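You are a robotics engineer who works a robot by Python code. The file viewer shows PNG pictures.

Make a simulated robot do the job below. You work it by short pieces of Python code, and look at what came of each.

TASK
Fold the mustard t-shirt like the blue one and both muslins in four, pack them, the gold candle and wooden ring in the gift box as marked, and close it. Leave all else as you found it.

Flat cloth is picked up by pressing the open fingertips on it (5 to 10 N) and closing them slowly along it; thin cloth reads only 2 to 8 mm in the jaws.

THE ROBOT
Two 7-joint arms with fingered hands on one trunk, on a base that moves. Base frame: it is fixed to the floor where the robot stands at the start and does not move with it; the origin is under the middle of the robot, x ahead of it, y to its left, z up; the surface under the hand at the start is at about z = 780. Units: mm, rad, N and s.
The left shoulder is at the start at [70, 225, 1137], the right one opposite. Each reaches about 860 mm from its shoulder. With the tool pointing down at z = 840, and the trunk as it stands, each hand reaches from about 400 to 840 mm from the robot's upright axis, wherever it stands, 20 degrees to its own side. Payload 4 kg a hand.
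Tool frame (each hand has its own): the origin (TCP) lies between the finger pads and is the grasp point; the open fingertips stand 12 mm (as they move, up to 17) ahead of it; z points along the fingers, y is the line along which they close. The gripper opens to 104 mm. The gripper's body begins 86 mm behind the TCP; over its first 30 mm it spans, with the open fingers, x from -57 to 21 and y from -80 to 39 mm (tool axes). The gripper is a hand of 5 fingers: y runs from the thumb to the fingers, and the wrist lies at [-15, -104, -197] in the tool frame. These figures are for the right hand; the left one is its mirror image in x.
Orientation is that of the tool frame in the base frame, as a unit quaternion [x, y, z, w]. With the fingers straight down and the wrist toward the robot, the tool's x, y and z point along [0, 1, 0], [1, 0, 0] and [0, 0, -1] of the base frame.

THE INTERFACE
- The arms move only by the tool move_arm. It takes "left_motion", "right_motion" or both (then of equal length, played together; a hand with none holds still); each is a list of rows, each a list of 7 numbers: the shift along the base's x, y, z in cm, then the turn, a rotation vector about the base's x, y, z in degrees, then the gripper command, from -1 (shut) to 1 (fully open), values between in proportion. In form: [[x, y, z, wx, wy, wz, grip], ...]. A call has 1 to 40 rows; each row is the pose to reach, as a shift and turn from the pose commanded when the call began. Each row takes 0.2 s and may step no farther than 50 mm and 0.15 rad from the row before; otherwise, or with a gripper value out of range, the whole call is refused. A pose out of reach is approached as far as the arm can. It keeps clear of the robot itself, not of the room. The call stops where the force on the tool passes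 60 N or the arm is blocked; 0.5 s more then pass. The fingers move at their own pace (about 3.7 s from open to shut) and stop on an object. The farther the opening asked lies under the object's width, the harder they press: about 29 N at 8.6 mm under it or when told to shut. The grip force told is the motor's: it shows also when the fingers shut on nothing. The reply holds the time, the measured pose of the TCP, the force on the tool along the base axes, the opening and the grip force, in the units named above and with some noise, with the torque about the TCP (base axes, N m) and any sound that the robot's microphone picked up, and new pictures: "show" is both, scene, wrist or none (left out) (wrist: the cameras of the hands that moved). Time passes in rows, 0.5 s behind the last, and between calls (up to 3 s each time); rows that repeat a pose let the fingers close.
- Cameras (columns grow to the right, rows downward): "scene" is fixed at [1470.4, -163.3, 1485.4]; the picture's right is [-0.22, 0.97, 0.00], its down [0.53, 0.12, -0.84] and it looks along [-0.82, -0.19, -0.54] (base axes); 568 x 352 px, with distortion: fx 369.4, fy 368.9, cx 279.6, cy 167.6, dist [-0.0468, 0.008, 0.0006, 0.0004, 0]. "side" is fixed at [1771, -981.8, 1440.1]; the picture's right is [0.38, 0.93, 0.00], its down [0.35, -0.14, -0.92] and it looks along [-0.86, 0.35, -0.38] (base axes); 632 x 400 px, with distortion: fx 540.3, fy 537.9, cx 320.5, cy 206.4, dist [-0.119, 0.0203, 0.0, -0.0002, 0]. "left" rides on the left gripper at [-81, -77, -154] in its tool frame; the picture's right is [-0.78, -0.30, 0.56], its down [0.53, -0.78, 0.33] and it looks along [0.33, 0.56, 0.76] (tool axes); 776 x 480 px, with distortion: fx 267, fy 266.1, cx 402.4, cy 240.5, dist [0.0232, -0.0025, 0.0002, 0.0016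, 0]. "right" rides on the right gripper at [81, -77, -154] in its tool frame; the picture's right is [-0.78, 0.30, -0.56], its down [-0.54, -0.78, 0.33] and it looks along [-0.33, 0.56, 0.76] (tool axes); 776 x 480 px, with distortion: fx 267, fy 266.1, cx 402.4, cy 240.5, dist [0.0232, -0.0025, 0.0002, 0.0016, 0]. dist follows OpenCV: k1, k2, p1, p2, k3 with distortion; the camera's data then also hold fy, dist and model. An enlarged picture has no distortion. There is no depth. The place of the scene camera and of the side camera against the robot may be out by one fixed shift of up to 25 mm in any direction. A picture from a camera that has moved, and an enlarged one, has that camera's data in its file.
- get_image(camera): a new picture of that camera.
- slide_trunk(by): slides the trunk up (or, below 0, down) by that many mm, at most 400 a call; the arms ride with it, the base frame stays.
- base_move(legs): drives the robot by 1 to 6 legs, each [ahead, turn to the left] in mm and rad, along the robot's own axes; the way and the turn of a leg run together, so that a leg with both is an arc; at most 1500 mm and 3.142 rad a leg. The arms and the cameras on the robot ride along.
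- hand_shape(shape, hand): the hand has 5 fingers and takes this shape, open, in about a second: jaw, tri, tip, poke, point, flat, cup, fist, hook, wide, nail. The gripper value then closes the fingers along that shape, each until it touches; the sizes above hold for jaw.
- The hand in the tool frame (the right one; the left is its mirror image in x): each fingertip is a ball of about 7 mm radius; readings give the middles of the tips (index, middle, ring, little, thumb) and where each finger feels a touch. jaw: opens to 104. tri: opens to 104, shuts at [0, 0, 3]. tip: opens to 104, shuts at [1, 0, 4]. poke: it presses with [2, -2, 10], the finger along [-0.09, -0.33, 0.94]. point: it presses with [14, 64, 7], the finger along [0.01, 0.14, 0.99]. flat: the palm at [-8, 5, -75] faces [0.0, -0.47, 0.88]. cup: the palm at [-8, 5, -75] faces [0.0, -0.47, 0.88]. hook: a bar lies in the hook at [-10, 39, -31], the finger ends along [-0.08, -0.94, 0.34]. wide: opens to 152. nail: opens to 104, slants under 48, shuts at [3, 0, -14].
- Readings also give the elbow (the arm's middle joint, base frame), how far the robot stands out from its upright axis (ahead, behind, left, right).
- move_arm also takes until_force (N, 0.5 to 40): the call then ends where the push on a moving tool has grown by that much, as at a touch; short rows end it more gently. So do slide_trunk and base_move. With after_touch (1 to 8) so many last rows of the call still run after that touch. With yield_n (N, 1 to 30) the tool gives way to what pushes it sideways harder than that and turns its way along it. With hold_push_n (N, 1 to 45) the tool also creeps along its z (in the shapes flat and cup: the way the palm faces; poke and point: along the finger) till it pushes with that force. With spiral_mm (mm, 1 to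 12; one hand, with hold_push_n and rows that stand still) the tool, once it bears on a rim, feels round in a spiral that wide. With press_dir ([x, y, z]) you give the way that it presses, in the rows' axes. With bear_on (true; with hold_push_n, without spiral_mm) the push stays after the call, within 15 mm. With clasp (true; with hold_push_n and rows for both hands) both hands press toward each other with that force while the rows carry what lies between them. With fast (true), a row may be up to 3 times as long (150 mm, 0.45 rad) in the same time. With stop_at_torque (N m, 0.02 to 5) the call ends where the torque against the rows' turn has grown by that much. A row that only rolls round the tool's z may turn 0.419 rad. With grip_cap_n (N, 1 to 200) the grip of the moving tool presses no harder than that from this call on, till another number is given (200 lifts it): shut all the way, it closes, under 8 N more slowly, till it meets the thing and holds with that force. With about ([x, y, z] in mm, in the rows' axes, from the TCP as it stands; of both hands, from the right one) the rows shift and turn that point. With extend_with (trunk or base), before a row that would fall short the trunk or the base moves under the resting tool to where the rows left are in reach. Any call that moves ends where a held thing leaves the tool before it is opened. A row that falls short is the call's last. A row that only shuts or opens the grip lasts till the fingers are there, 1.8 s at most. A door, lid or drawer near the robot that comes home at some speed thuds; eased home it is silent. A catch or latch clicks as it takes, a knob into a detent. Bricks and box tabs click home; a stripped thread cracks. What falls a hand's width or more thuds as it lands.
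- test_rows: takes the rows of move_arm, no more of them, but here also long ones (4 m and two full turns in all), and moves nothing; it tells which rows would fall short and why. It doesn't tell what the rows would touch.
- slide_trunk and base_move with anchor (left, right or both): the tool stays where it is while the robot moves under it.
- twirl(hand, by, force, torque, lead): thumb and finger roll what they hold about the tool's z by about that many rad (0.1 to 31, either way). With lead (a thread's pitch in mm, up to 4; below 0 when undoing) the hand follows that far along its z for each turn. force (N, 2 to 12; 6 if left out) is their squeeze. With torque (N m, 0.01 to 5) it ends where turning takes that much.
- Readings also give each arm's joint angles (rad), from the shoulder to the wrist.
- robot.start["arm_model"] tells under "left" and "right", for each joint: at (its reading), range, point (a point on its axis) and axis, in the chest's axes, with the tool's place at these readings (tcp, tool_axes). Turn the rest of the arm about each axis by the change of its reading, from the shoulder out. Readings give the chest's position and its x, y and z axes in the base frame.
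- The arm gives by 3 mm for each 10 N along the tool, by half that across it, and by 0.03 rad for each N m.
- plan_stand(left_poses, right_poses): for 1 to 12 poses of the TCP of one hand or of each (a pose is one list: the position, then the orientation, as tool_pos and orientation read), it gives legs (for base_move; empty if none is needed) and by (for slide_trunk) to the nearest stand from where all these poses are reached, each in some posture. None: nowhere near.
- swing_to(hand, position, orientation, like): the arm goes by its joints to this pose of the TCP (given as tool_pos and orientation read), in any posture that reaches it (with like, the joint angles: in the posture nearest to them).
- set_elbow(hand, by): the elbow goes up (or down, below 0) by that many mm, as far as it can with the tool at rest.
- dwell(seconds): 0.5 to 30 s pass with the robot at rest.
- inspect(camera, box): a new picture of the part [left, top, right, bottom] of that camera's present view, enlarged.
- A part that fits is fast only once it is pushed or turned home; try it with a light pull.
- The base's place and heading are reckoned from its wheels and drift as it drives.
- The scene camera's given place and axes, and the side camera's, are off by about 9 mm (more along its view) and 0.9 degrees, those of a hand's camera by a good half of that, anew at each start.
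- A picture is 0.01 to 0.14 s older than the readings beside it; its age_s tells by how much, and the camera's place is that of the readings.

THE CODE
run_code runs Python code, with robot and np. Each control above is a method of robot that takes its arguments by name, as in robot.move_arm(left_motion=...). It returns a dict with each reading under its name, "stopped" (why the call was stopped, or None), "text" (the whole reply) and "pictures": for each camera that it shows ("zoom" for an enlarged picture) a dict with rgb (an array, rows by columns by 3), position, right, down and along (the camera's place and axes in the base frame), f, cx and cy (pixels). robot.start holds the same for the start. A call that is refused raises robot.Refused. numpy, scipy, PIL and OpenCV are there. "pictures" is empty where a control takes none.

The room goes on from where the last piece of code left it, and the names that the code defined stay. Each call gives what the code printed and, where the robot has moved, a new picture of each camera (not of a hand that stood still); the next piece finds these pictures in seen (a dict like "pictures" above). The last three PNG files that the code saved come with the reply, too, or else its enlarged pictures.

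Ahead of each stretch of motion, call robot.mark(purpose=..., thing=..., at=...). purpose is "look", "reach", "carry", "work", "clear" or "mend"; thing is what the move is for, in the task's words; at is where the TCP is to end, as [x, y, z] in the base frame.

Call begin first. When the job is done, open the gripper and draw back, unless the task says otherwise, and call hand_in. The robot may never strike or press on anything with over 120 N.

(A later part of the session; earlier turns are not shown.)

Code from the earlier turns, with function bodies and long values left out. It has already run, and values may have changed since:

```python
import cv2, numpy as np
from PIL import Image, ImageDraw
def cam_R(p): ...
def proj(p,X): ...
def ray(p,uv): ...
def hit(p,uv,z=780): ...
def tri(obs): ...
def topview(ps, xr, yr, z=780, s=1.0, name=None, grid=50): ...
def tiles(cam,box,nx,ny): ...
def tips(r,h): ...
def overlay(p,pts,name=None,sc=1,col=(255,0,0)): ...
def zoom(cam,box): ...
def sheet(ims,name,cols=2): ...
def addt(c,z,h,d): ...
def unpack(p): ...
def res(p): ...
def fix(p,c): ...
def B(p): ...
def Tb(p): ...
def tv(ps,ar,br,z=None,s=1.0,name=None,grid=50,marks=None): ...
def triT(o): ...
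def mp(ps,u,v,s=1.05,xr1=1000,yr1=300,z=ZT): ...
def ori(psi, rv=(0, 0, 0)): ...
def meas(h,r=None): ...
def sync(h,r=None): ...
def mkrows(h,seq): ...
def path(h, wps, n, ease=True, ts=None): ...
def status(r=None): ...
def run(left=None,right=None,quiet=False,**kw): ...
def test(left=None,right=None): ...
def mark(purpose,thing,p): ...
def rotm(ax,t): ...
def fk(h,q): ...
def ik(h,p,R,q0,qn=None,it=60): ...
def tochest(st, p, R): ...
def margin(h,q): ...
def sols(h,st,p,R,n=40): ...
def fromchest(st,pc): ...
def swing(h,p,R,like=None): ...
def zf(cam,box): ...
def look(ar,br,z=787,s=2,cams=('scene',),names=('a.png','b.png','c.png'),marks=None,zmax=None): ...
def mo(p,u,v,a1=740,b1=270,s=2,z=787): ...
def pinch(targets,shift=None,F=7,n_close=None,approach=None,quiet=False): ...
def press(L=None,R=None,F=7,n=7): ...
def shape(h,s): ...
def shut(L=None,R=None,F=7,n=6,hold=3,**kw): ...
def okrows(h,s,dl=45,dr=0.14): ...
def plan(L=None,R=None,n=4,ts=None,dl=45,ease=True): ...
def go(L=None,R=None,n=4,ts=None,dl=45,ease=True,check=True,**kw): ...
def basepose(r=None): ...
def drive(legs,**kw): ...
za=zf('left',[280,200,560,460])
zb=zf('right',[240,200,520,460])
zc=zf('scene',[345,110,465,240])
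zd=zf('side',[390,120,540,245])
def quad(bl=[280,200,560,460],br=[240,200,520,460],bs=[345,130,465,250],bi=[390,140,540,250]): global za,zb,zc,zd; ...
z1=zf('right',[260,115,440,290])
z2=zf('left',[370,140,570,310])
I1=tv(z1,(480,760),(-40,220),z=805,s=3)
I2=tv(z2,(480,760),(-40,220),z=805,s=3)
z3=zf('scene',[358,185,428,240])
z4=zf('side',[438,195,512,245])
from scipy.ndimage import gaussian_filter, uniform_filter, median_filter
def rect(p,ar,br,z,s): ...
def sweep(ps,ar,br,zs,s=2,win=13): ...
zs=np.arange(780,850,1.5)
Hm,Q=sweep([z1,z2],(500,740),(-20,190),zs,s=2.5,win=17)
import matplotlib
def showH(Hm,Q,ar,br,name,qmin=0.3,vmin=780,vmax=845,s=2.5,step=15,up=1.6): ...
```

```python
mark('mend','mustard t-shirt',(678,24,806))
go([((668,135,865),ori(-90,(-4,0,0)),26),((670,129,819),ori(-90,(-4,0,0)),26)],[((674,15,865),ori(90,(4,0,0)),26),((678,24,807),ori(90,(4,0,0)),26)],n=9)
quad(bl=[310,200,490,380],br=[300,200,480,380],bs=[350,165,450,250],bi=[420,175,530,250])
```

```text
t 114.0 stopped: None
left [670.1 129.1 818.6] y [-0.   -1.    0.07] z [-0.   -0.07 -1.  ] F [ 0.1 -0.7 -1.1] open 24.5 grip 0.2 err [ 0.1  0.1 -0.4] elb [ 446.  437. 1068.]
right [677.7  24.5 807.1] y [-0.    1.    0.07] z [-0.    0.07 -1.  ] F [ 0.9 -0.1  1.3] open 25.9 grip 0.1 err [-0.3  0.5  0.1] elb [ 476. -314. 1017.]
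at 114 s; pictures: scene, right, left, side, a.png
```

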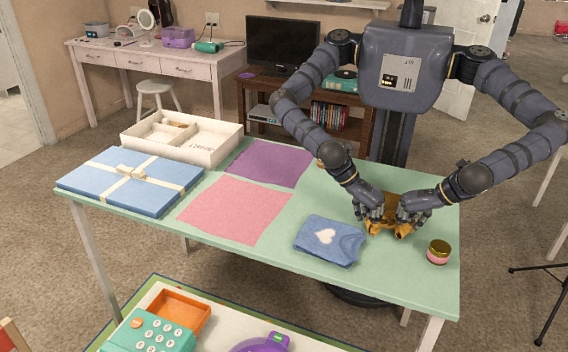

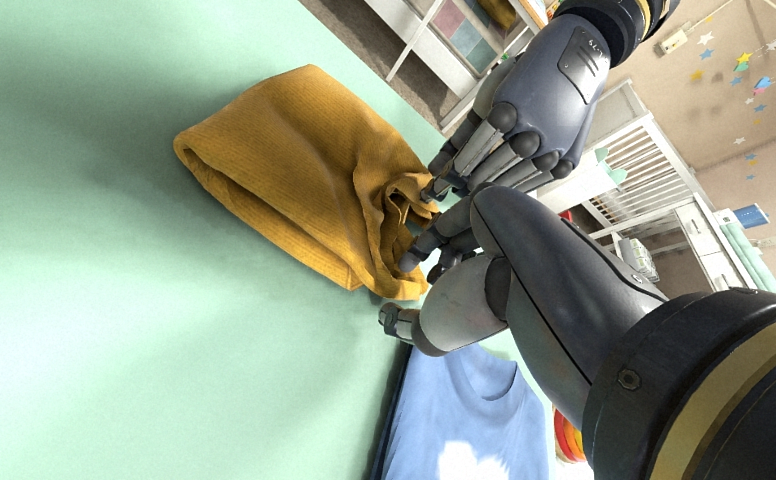

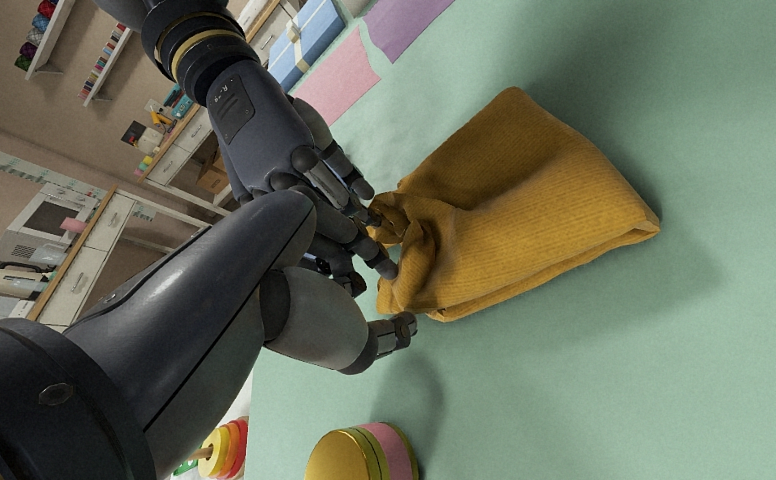

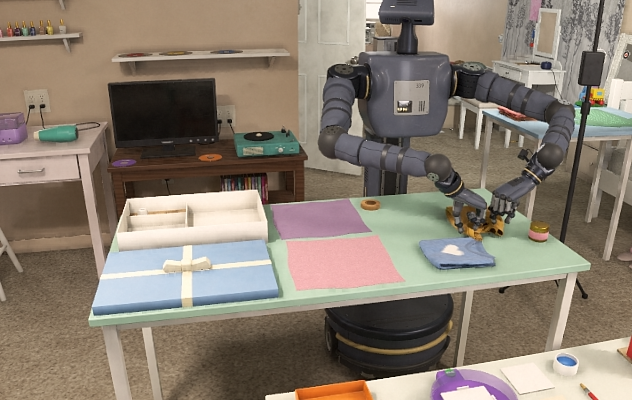

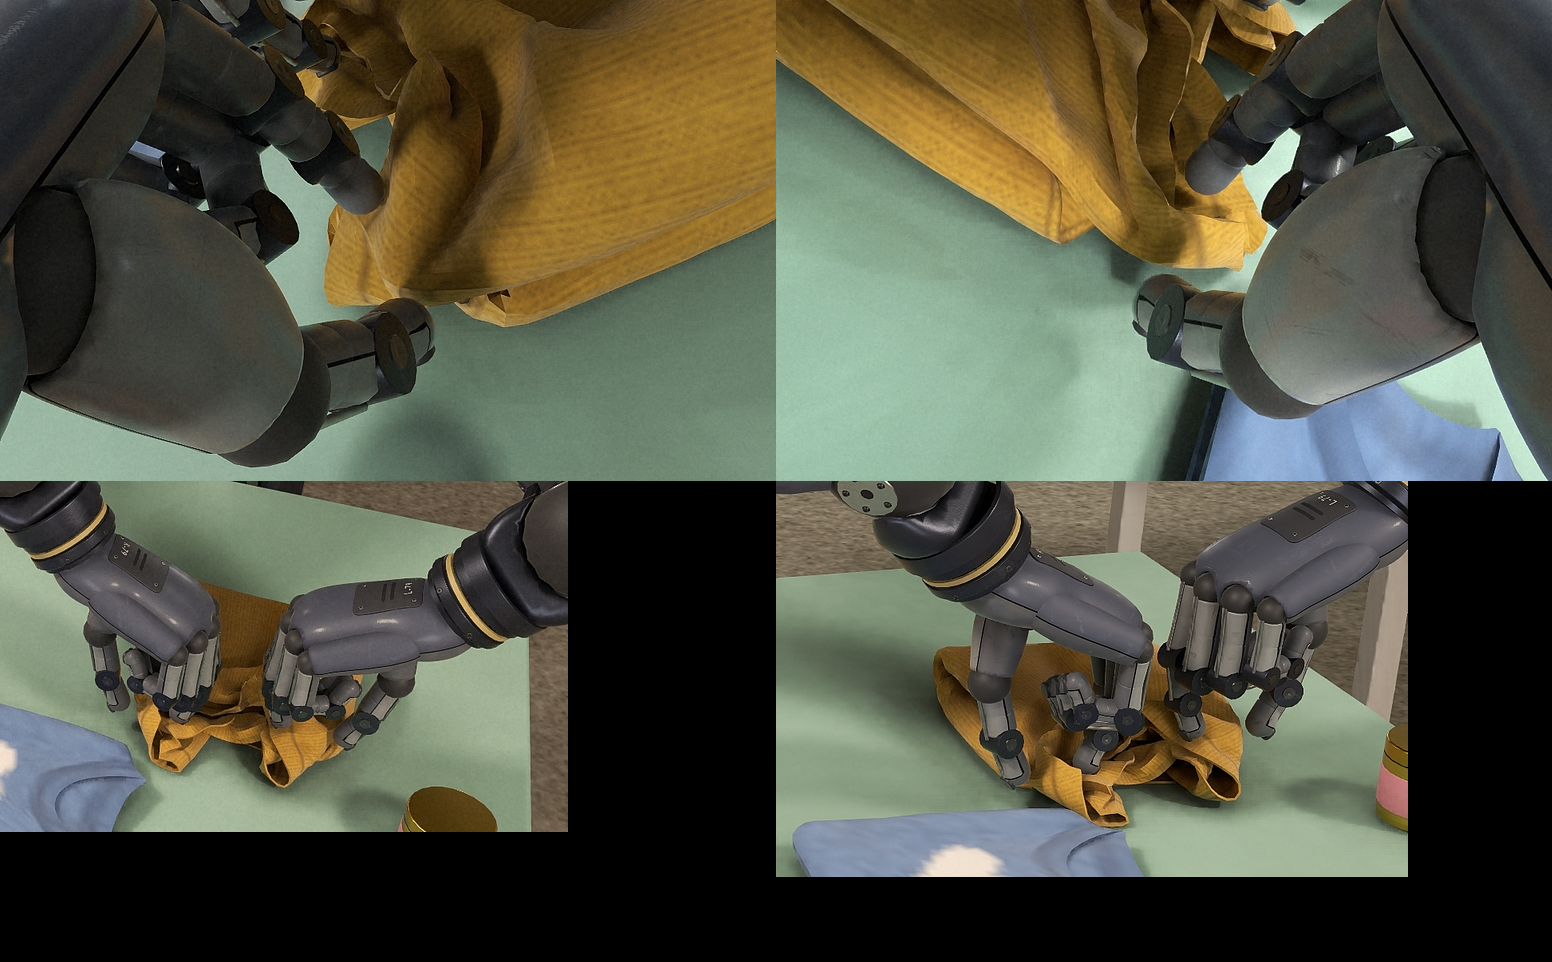

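```python
a=plan([((670,128,814),None,20),((670,128,813),None,0)],[((678,24,802),None,20),((678,23,801),None,0)],n=6,ts=[1,3],ease=False)
run(a['left']+a['left'][-1:]*3,a['right']+a['right'][-1:]*3)
go([((660,132,840),),((628,137,880),ori(-90,(-4,-12,0)))],[((667,22,832),),((634,20,880),ori(90,(4,-12,0)))],n=7)
quad(bl=[310,130,700,400],br=[130,30,500,380],bs=[350,145,450,250],bi=[420,155,530,250])
```

```text
t 116.6 stopped: None
left [670.1 128.  813.3] y [-0.   -1.    0.07] z [-0.   -0.07 -1.  ] F [ 0.4 -0.5  0. ] open 9.9 grip 13.9 err [ 0.1 -0.   0.3] elb [ 447.  435. 1065.]
right [677.6  23.5 800.8] y [0.   1.   0.07] z [-0.    0.07 -1.  ] F [2.3 0.5 1.1] open 7.4 grip 13.9 err [-0.4  0.5 -0.2] elb [ 475. -313. 1013.]
t 118.5 stopped: None
left [627.1 137.  880.1] y [-0.   -1.    0.07] z [ 0.21 -0.07 -0.98] F [-0.6 -0.8 -1.4] open 9.9 grip 13.9 err [-0.9  0.   0.1] elb [ 401.  490. 1101.]
right [634.   20.  880.2] y [-0.01  1.    0.07] z [ 0.21  0.07 -0.98] F [2.1 1.7 0.2] open 7.2 grip 14.2 err [0.  0.  0.2] elb [ 463. -372. 1050.]
at 119 s; pictures: scene, right, left, side, a.png
```

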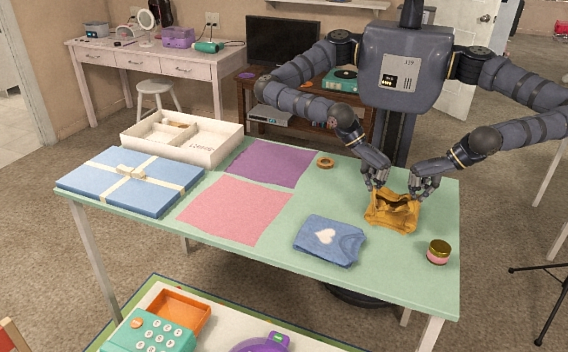

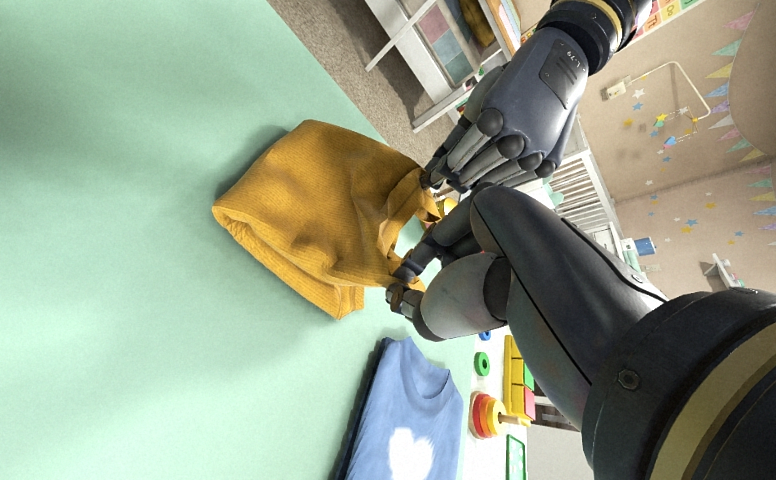

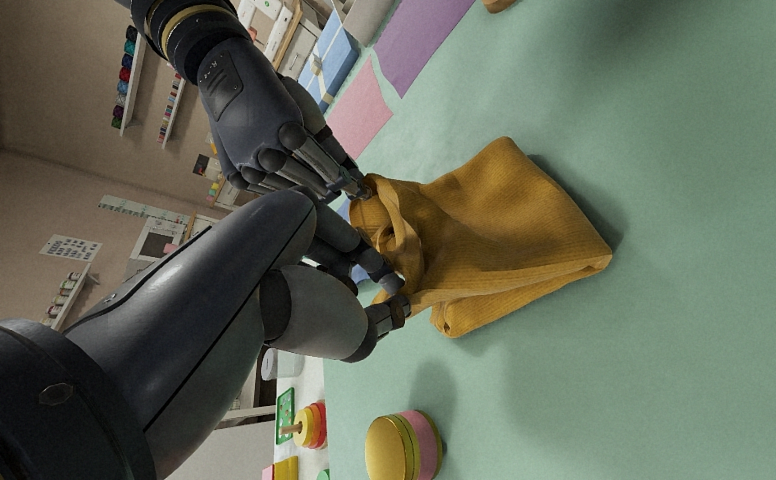

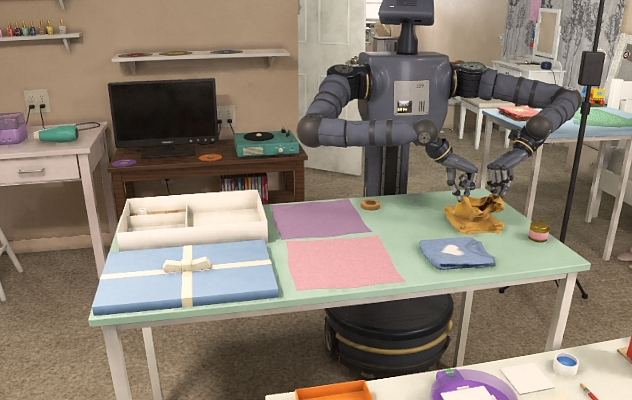

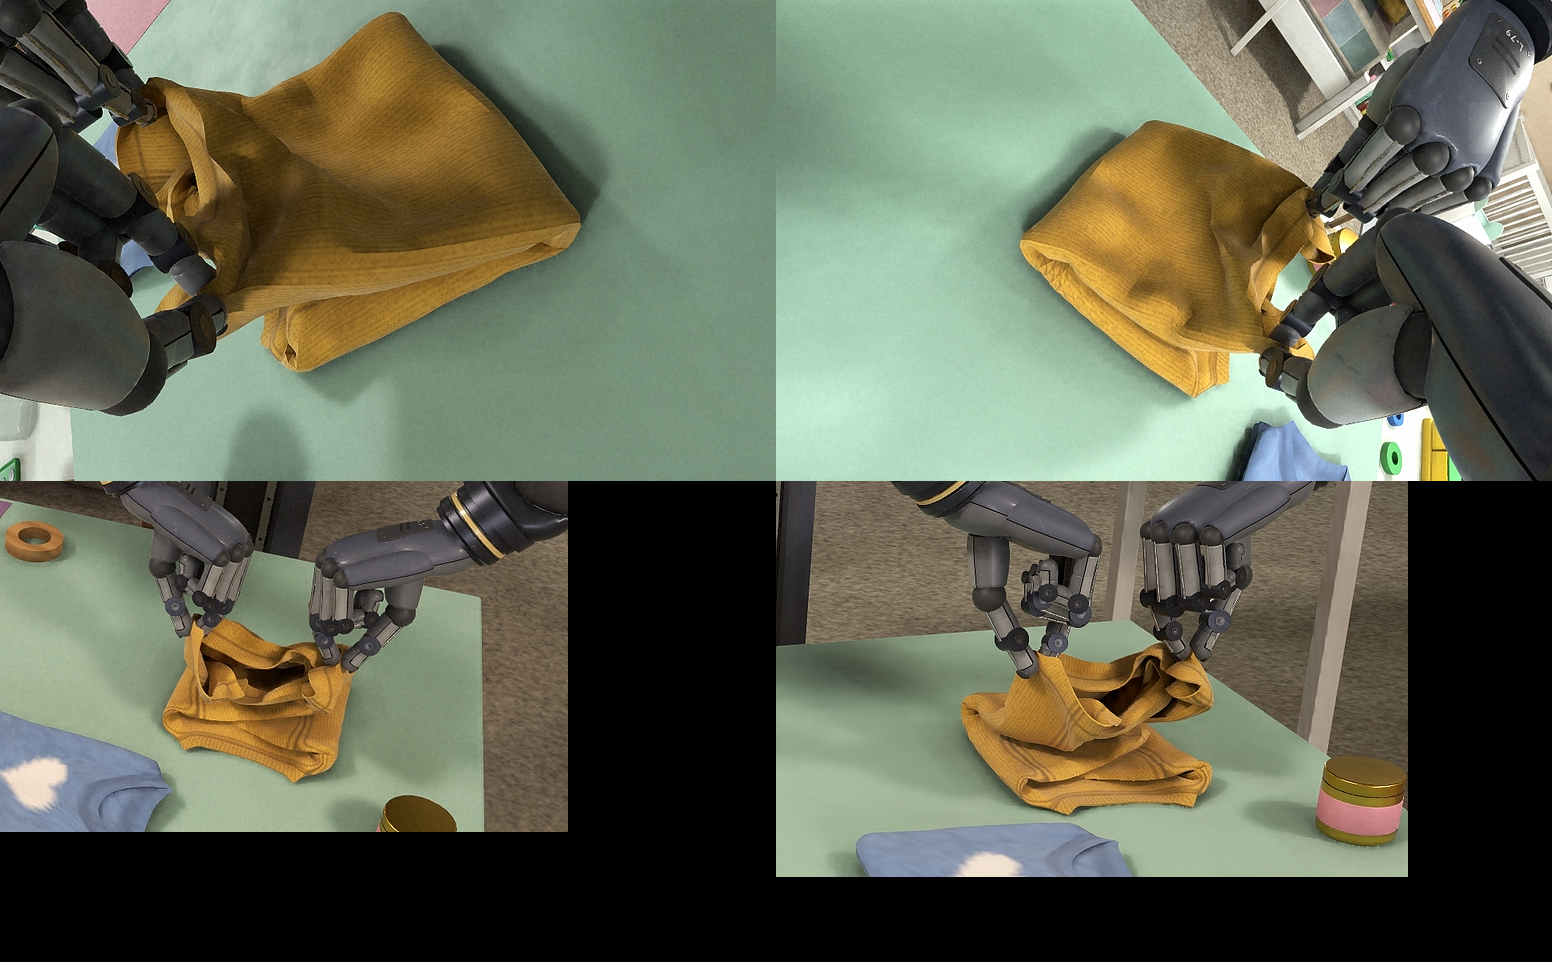

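```python
mark('mend','mustard t-shirt',(492,16,926))
go([((565,145,922),ori(-90,(-4,-22,0))),((515,148,926),ori(-90,(-4,-28,0))),((490,148,913),ori(-90,(-4,-30,0)))],[((568,16,930),ori(90,(4,-22,0))),((517,15,938),ori(90,(4,-28,0))),((492,15,926),ori(90,(4,-30,0)))],n=9)
quad(bl=[310,130,700,400],br=[130,130,500,400],bs=[350,125,460,250],bi=[410,145,540,250])
```

```text
left hand would fall short: row 8, 9 (row 8: joint 4 at its end (1 is at the shoulder); short by 7.0 mm and 0.017 rad; the last pose is in reach with the trunk moved by 50.0 mm; with extend_with the robot looks for a place from which the rows are in reach)
left fingertips at the last pose, as now bent (base frame): [[506.0, 59.0, 911.0], [488.0, 74.0, 968.0], [499.0, 75.0, 982.0], [507.0, 76.0, 992.0], [509.0, 73.0, 911.0]]
right fingertips at the last pose, as now bent (base frame): [[487.0, -62.0, 924.0], [464.0, -69.0, 981.0], [475.0, -75.0, 994.0], [483.0, -78.0, 1005.0], [486.0, -73.0, 924.0]]
Traceback (most recent call last):
  File "code57", line 3, in <module>
    go([((565,145,922),ori(-90,(-4,-22,0))),((515,148,926),ori(-90,(-4,-28,0))),((490,148,913),ori(-90,(-4,-30,0)))],[((568,16,930),ori(90,(4,-22,0))),((517,15,938),ori(90,(4,-28,0))),((492,15,926),ori(90,(4,-30,0)))],n=9)
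    ~~^^^^^^^^^^^^^^^^^^^^^^^^^^^^^^^^^^^^^^^^^^^^^^^^^^^^^^^^^^^^^^^^^^^^^^^^^^^^^^^^^^^^^^^^^^^^^^^^^^^^^^^^^^^^^^^^^^^^^^^^^^^^^^^^^^^^^^^^^^^^^^^^^^^^^^^^^^^^^^^^^^^^^^^^^^^^^^^^^^^^^^^^^^^^^^^^^^^^^^^^^^^^^^^^^^^^^^^^
  File "code42", line 18, in go
    if 'every row is in reach' not in t['text']: print(t['text']); raise RuntimeError('reach')
                                                                   ^^^^^^^^^^^^^^^^^^^^^^^^^^^
RuntimeError: reach
at 119 s; pictures: scene, side
```

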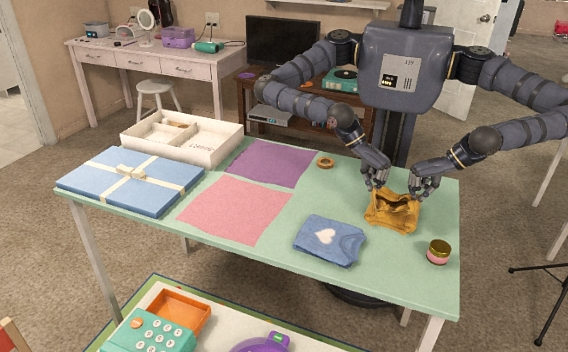

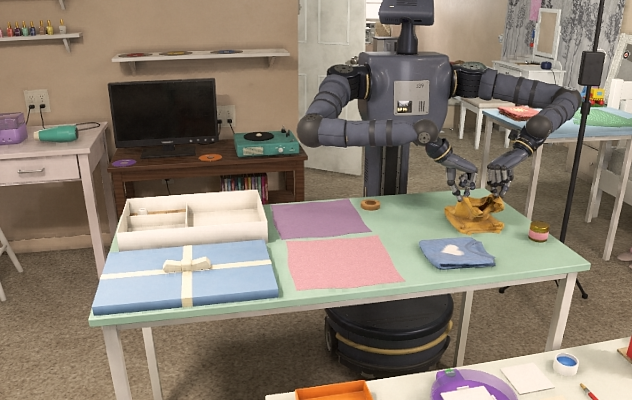

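```python
go([((565,145,922),ori(-90,(-4,-16,0))),((515,148,926),ori(-90,(-4,-18,0))),((490,148,913),ori(-90,(-4,-18,0)))],[((568,16,930),ori(90,(4,-16,0))),((517,15,938),ori(90,(4,-18,0))),((492,15,926),ori(90,(4,-18,0)))],n=9)
quad(bl=[310,130,700,400],br=[130,130,500,400],bs=[350,125,460,250],bi=[410,145,540,250])
```

```text
t 121.6 stopped: None
left [489.4 148.3 913.2] y [-0.01 -1.    0.07] z [ 0.31 -0.07 -0.95] F [ 0.5  0.4 -0.5] open 9.9 grip 14.3 err [-0.6  0.3  0.2] elb [ 306.  544. 1123.]
right [491.9  15.6 926.2] y [-0.01  1.    0.07] z [ 0.31  0.07 -0.95] F [0.2 1.8 2.4] open 7.2 grip 14.4 err [-0.1  0.6  0.2] elb [ 443. -410. 1065.]
at 122 s; pictures: scene, right, left, side, a.png
```

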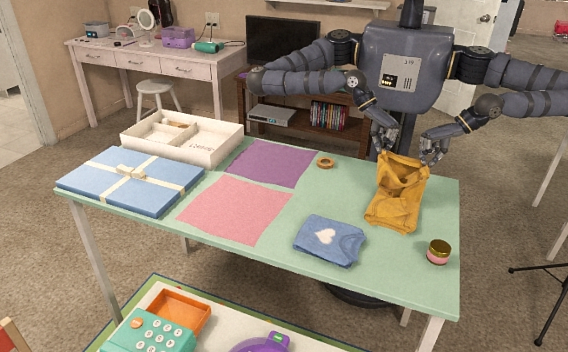

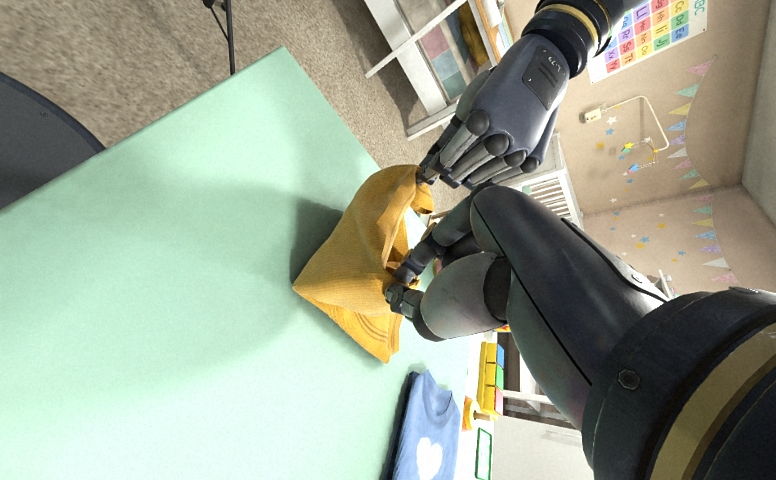

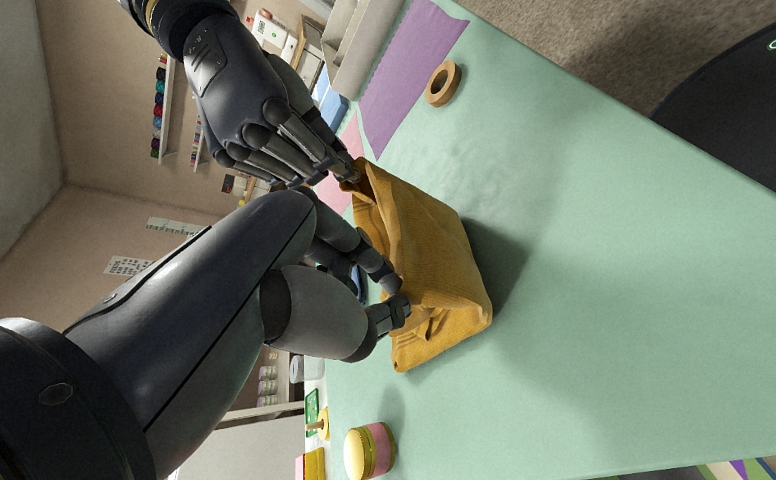

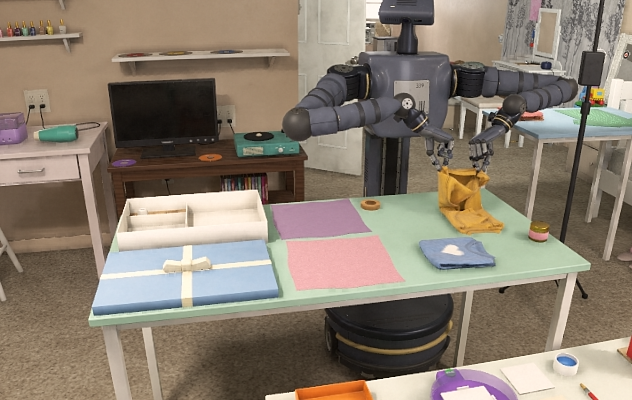

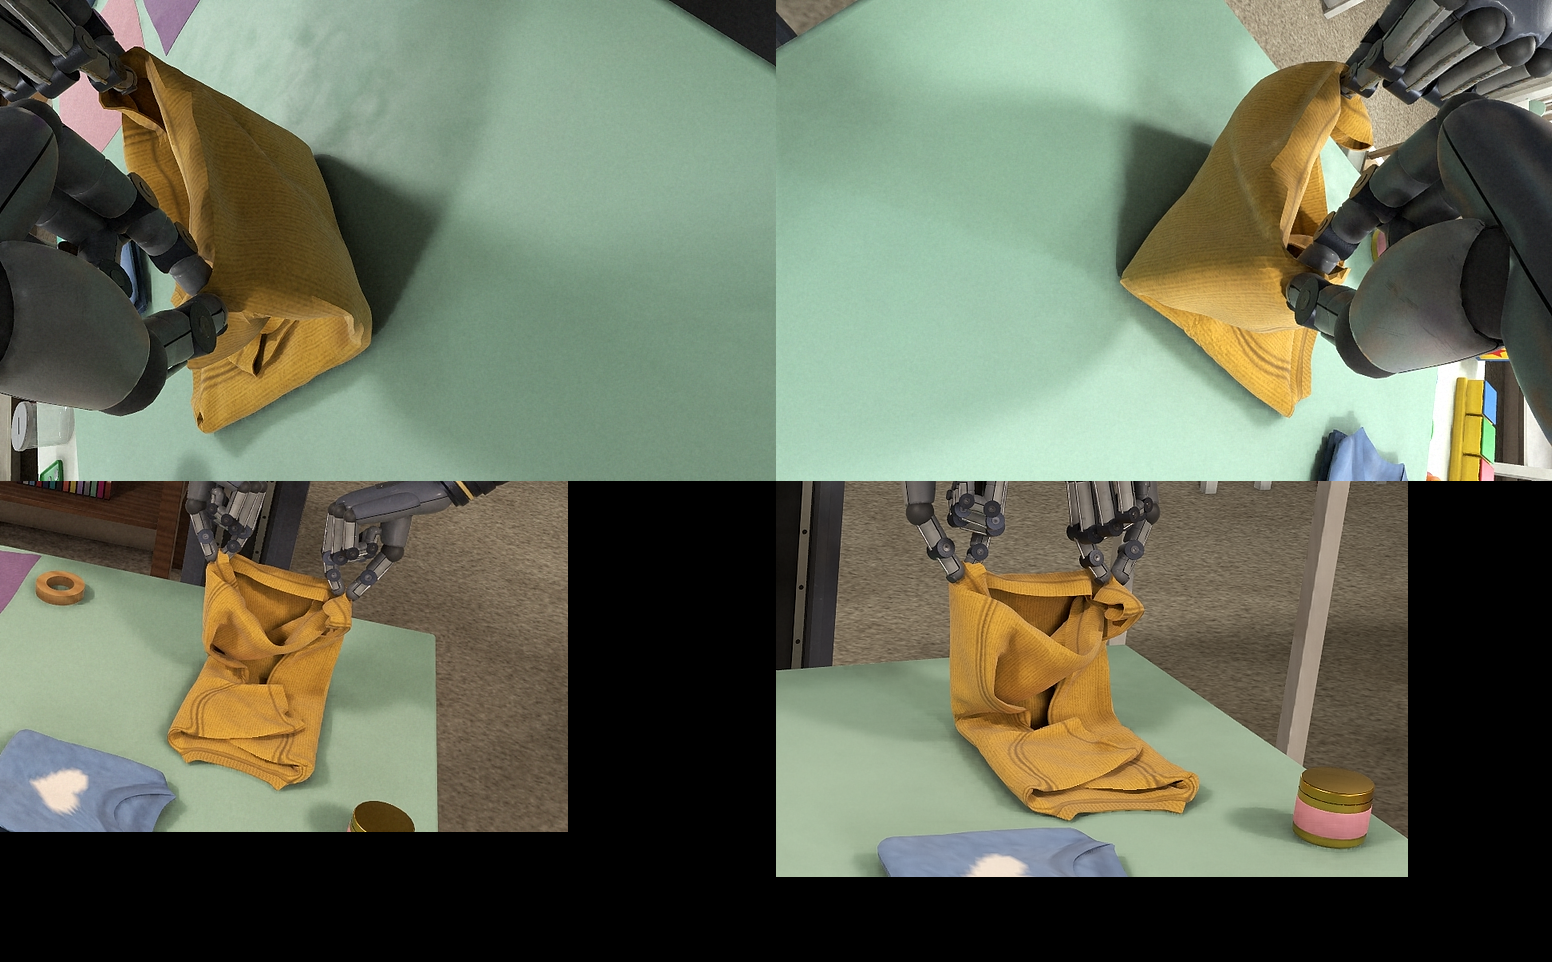

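```python
z3=zf('scene',[358,148,438,235]);z4=zf('side',[432,162,510,238])
sheet([Image.fromarray(z['rgb']).resize((z['rgb'].shape[1]*3//2,z['rgb'].shape[0]*3//2),Image.LANCZOS) for z in(z3,z4)],'a.png')
print('spine R',triT([(zb,(1121-776,281)),(zc,(207,655-481)),(zd,(953-776,722-481))]))
print('spine L',triT([(za,(371,338)),(zd,(1114-776,718-481))]))
print('collar',Tb(hit(zc,[(183,762-481),(279,791-481)],785)))
```

```text
spine R (array([484.1,  21.1, 791. ]), [array([-2.5,  2.8]), array([0.8, 0.7]), array([ 0.8, -1.5])])
spine L (array([503.9, 156.3, 790. ]), [array([-0.,  2.]), array([-1.3, -0.1])])
collar [[671.22638471  28.12044047 785.        ]
 [676.92680558 123.09666281 785.        ]]
at 122 s; pictures: a.png
```

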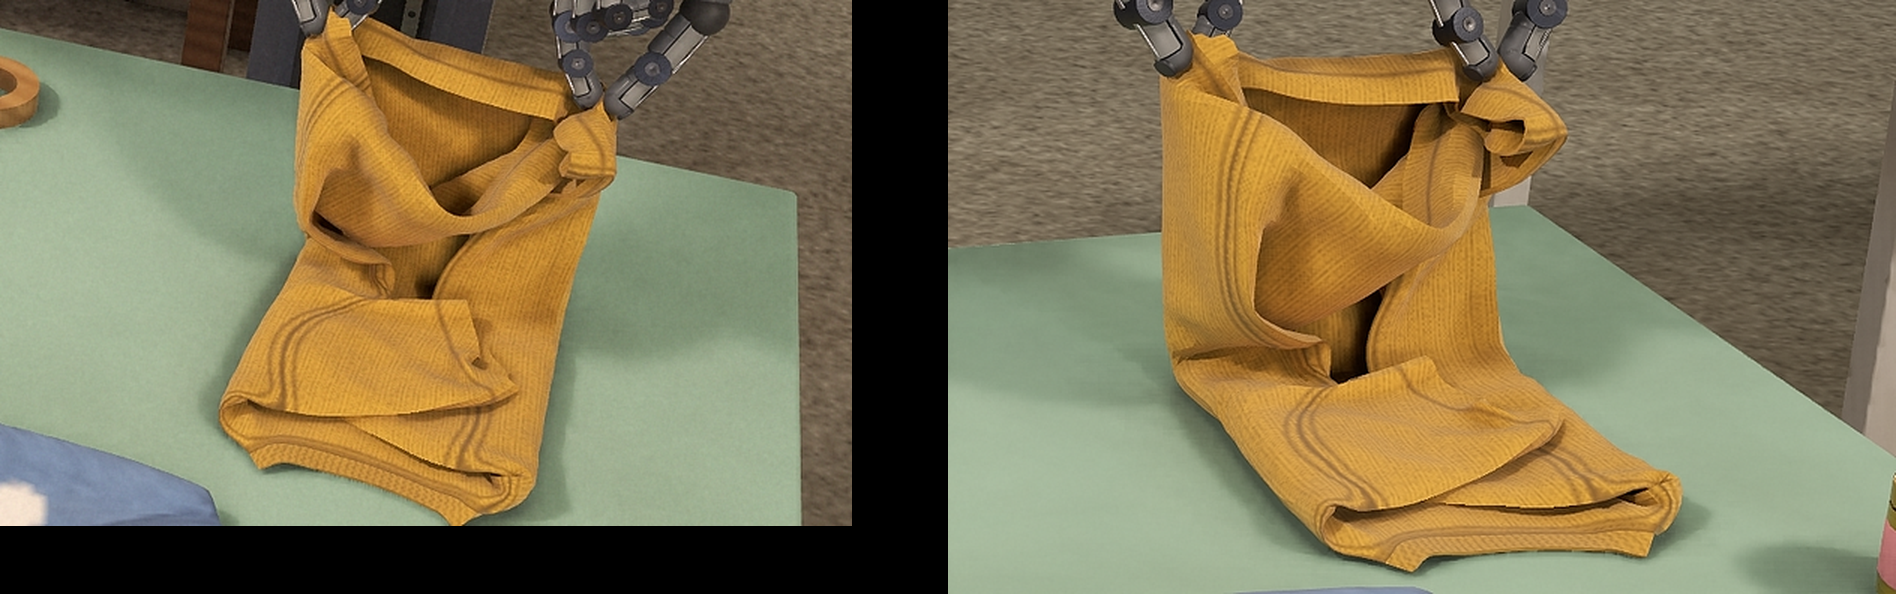

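```python
mark('mend','mustard t-shirt',(648,15,818))
go([((540,148,925),ori(-90,(-4,-12,0))),((600,147,900),ori(-90,(-4,-4,0))),((636,145,862),ori(-90,(-4,4,0)))],[((545,15,938),ori(90,(4,-12,0))),((608,14,912),ori(90,(4,-4,0))),((648,13,868),ori(90,(4,4,0)))],n=12)
quad(bl=[310,130,700,400],br=[130,30,500,380],bs=[350,150,450,250],bi=[420,160,530,250])
```

```text
t 124.6 stopped: None
left [636.3 144.7 862.1] y [ 0.   -1.    0.07] z [-0.07 -0.07 -1.  ] F [ 0.2 -0.4 -0.7] open 9.9 grip 14.1 err [ 0.3 -0.3  0.1] elb [ 429.  462. 1092.]
right [648.   12.8 867.9] y [0.   1.   0.07] z [-0.07  0.07 -1.  ] F [1.  0.5 0.4] open 7.2 grip 14.1 err [ 0.  -0.2 -0.1] elb [ 476. -342. 1044.]
at 125 s; pictures: scene, right, left, side, a.png
```

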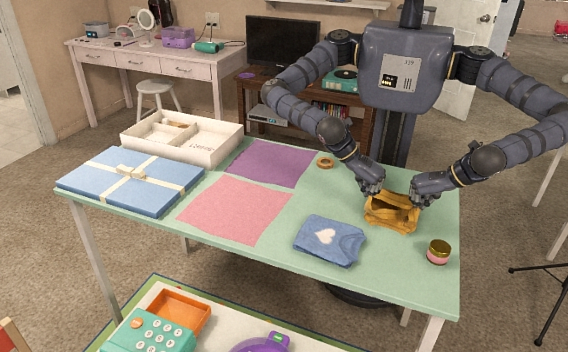

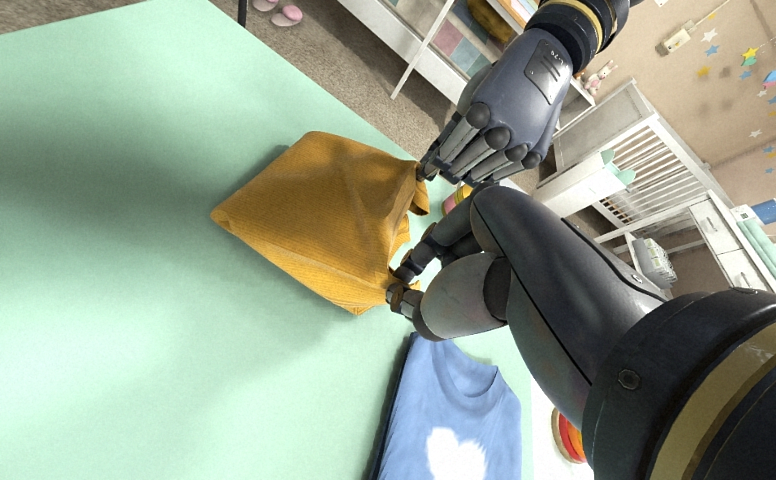

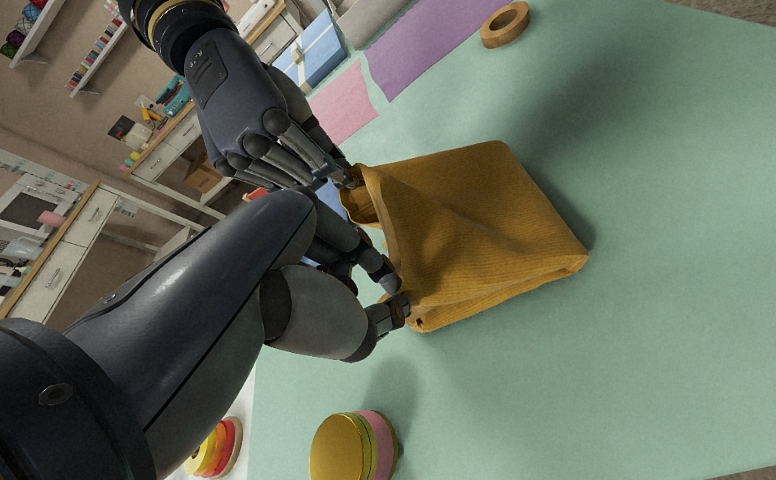

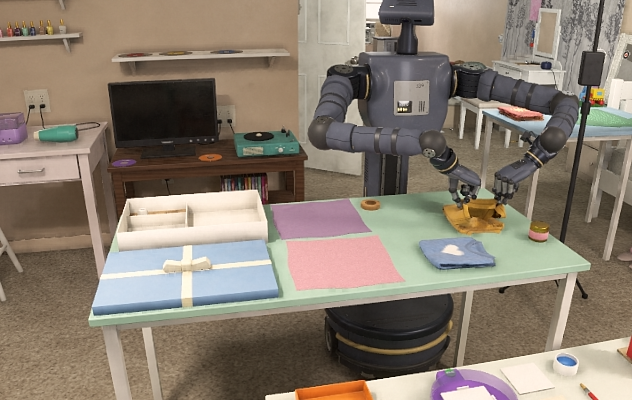

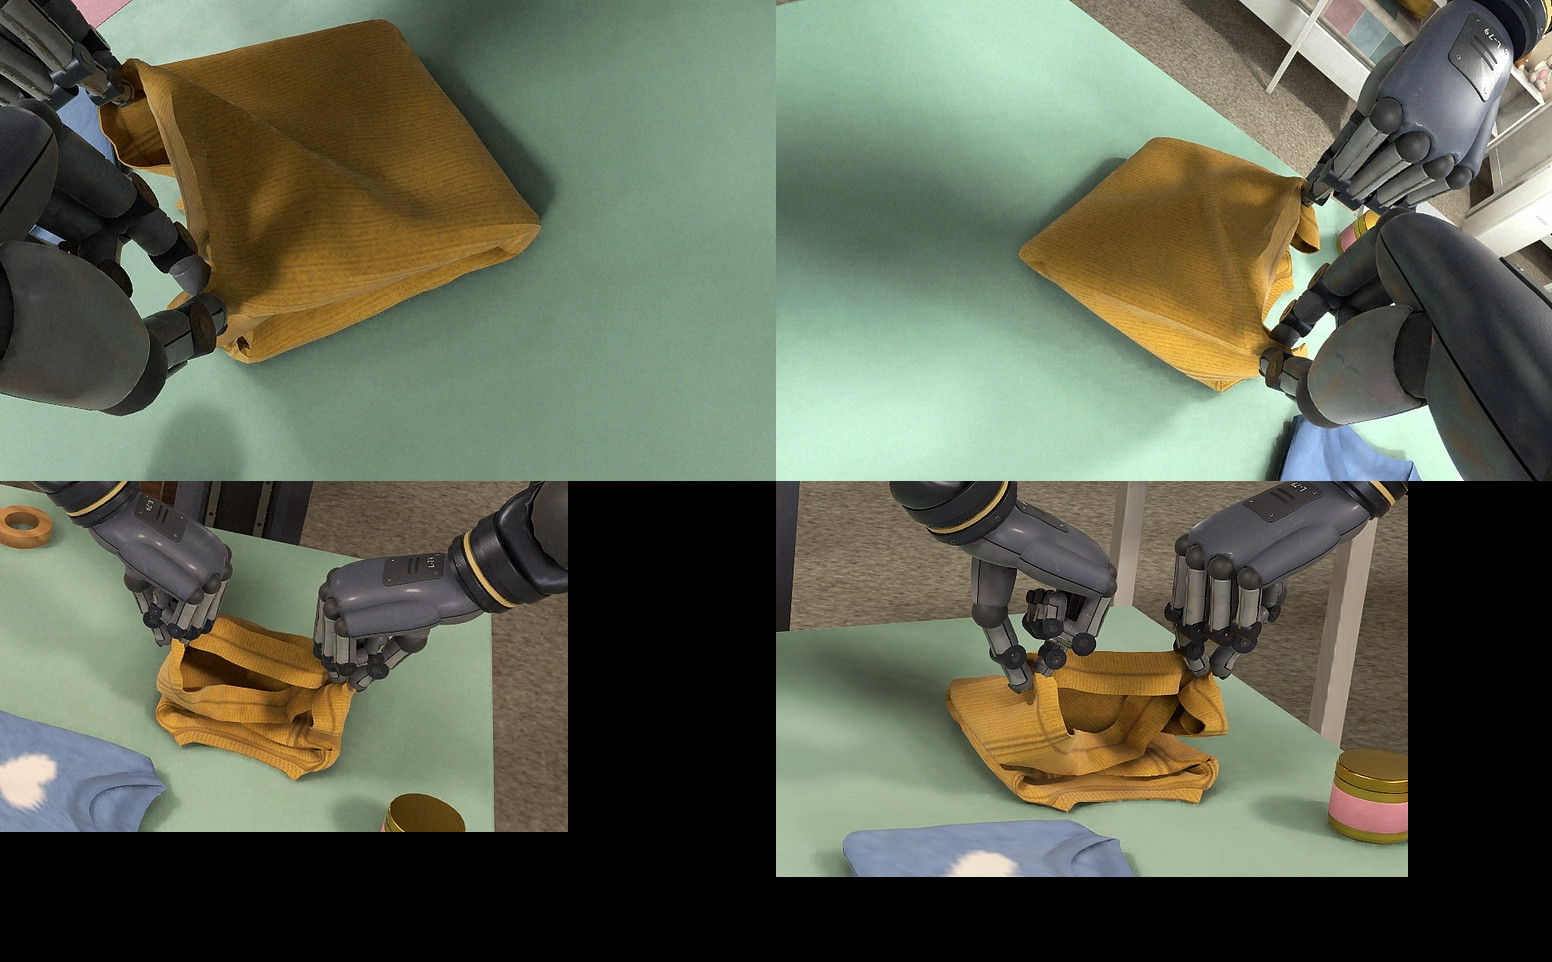

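```python
go([((642,145,835),),((642,144,818),)],[((654,11,838),),((654,12,814),)],n=6,quiet=True)
a=plan([((642,143,818),None,24)],[((654,13,814),None,24)],n=4,ease=False)
run(a['left']+a['left'][-1:],a['right']+a['right'][-1:],quiet=True)
mark('clear','mustard t-shirt',(620,-50,925))
go([((645,146,865),),((620,185,925),ori(-80))],[((657,10,865),),((620,-50,925),ori(80))],n=8)
_=look((460,740),(-40,220),z=805,s=3,cams=('scene',),names=('b.png',))
quad(bl=[370,140,590,310],br=[240,115,440,290],bs=[355,180,430,240],bi=[432,192,512,245])
```

```text
t 130.7 stopped: None
left [619.7 185.1 925.5] y [ 0.17 -0.98  0.  ] z [ 0. -0. -1.] F [-0.2  0.1 -0.8] open 23.4 grip 0.0 err [-0.3  0.1  0.5] elb [ 388.  502. 1128.]
right [619.6 -50.4 925.5] y [0.17 0.99 0.  ] z [ 0.  0. -1.] F [1.  0.9 1.6] open 24.6 grip 0.1 err [-0.4 -0.4  0.5] elb [ 445. -412. 1083.]
at 131 s; pictures: scene, right, left, side, b.png, a.png
```

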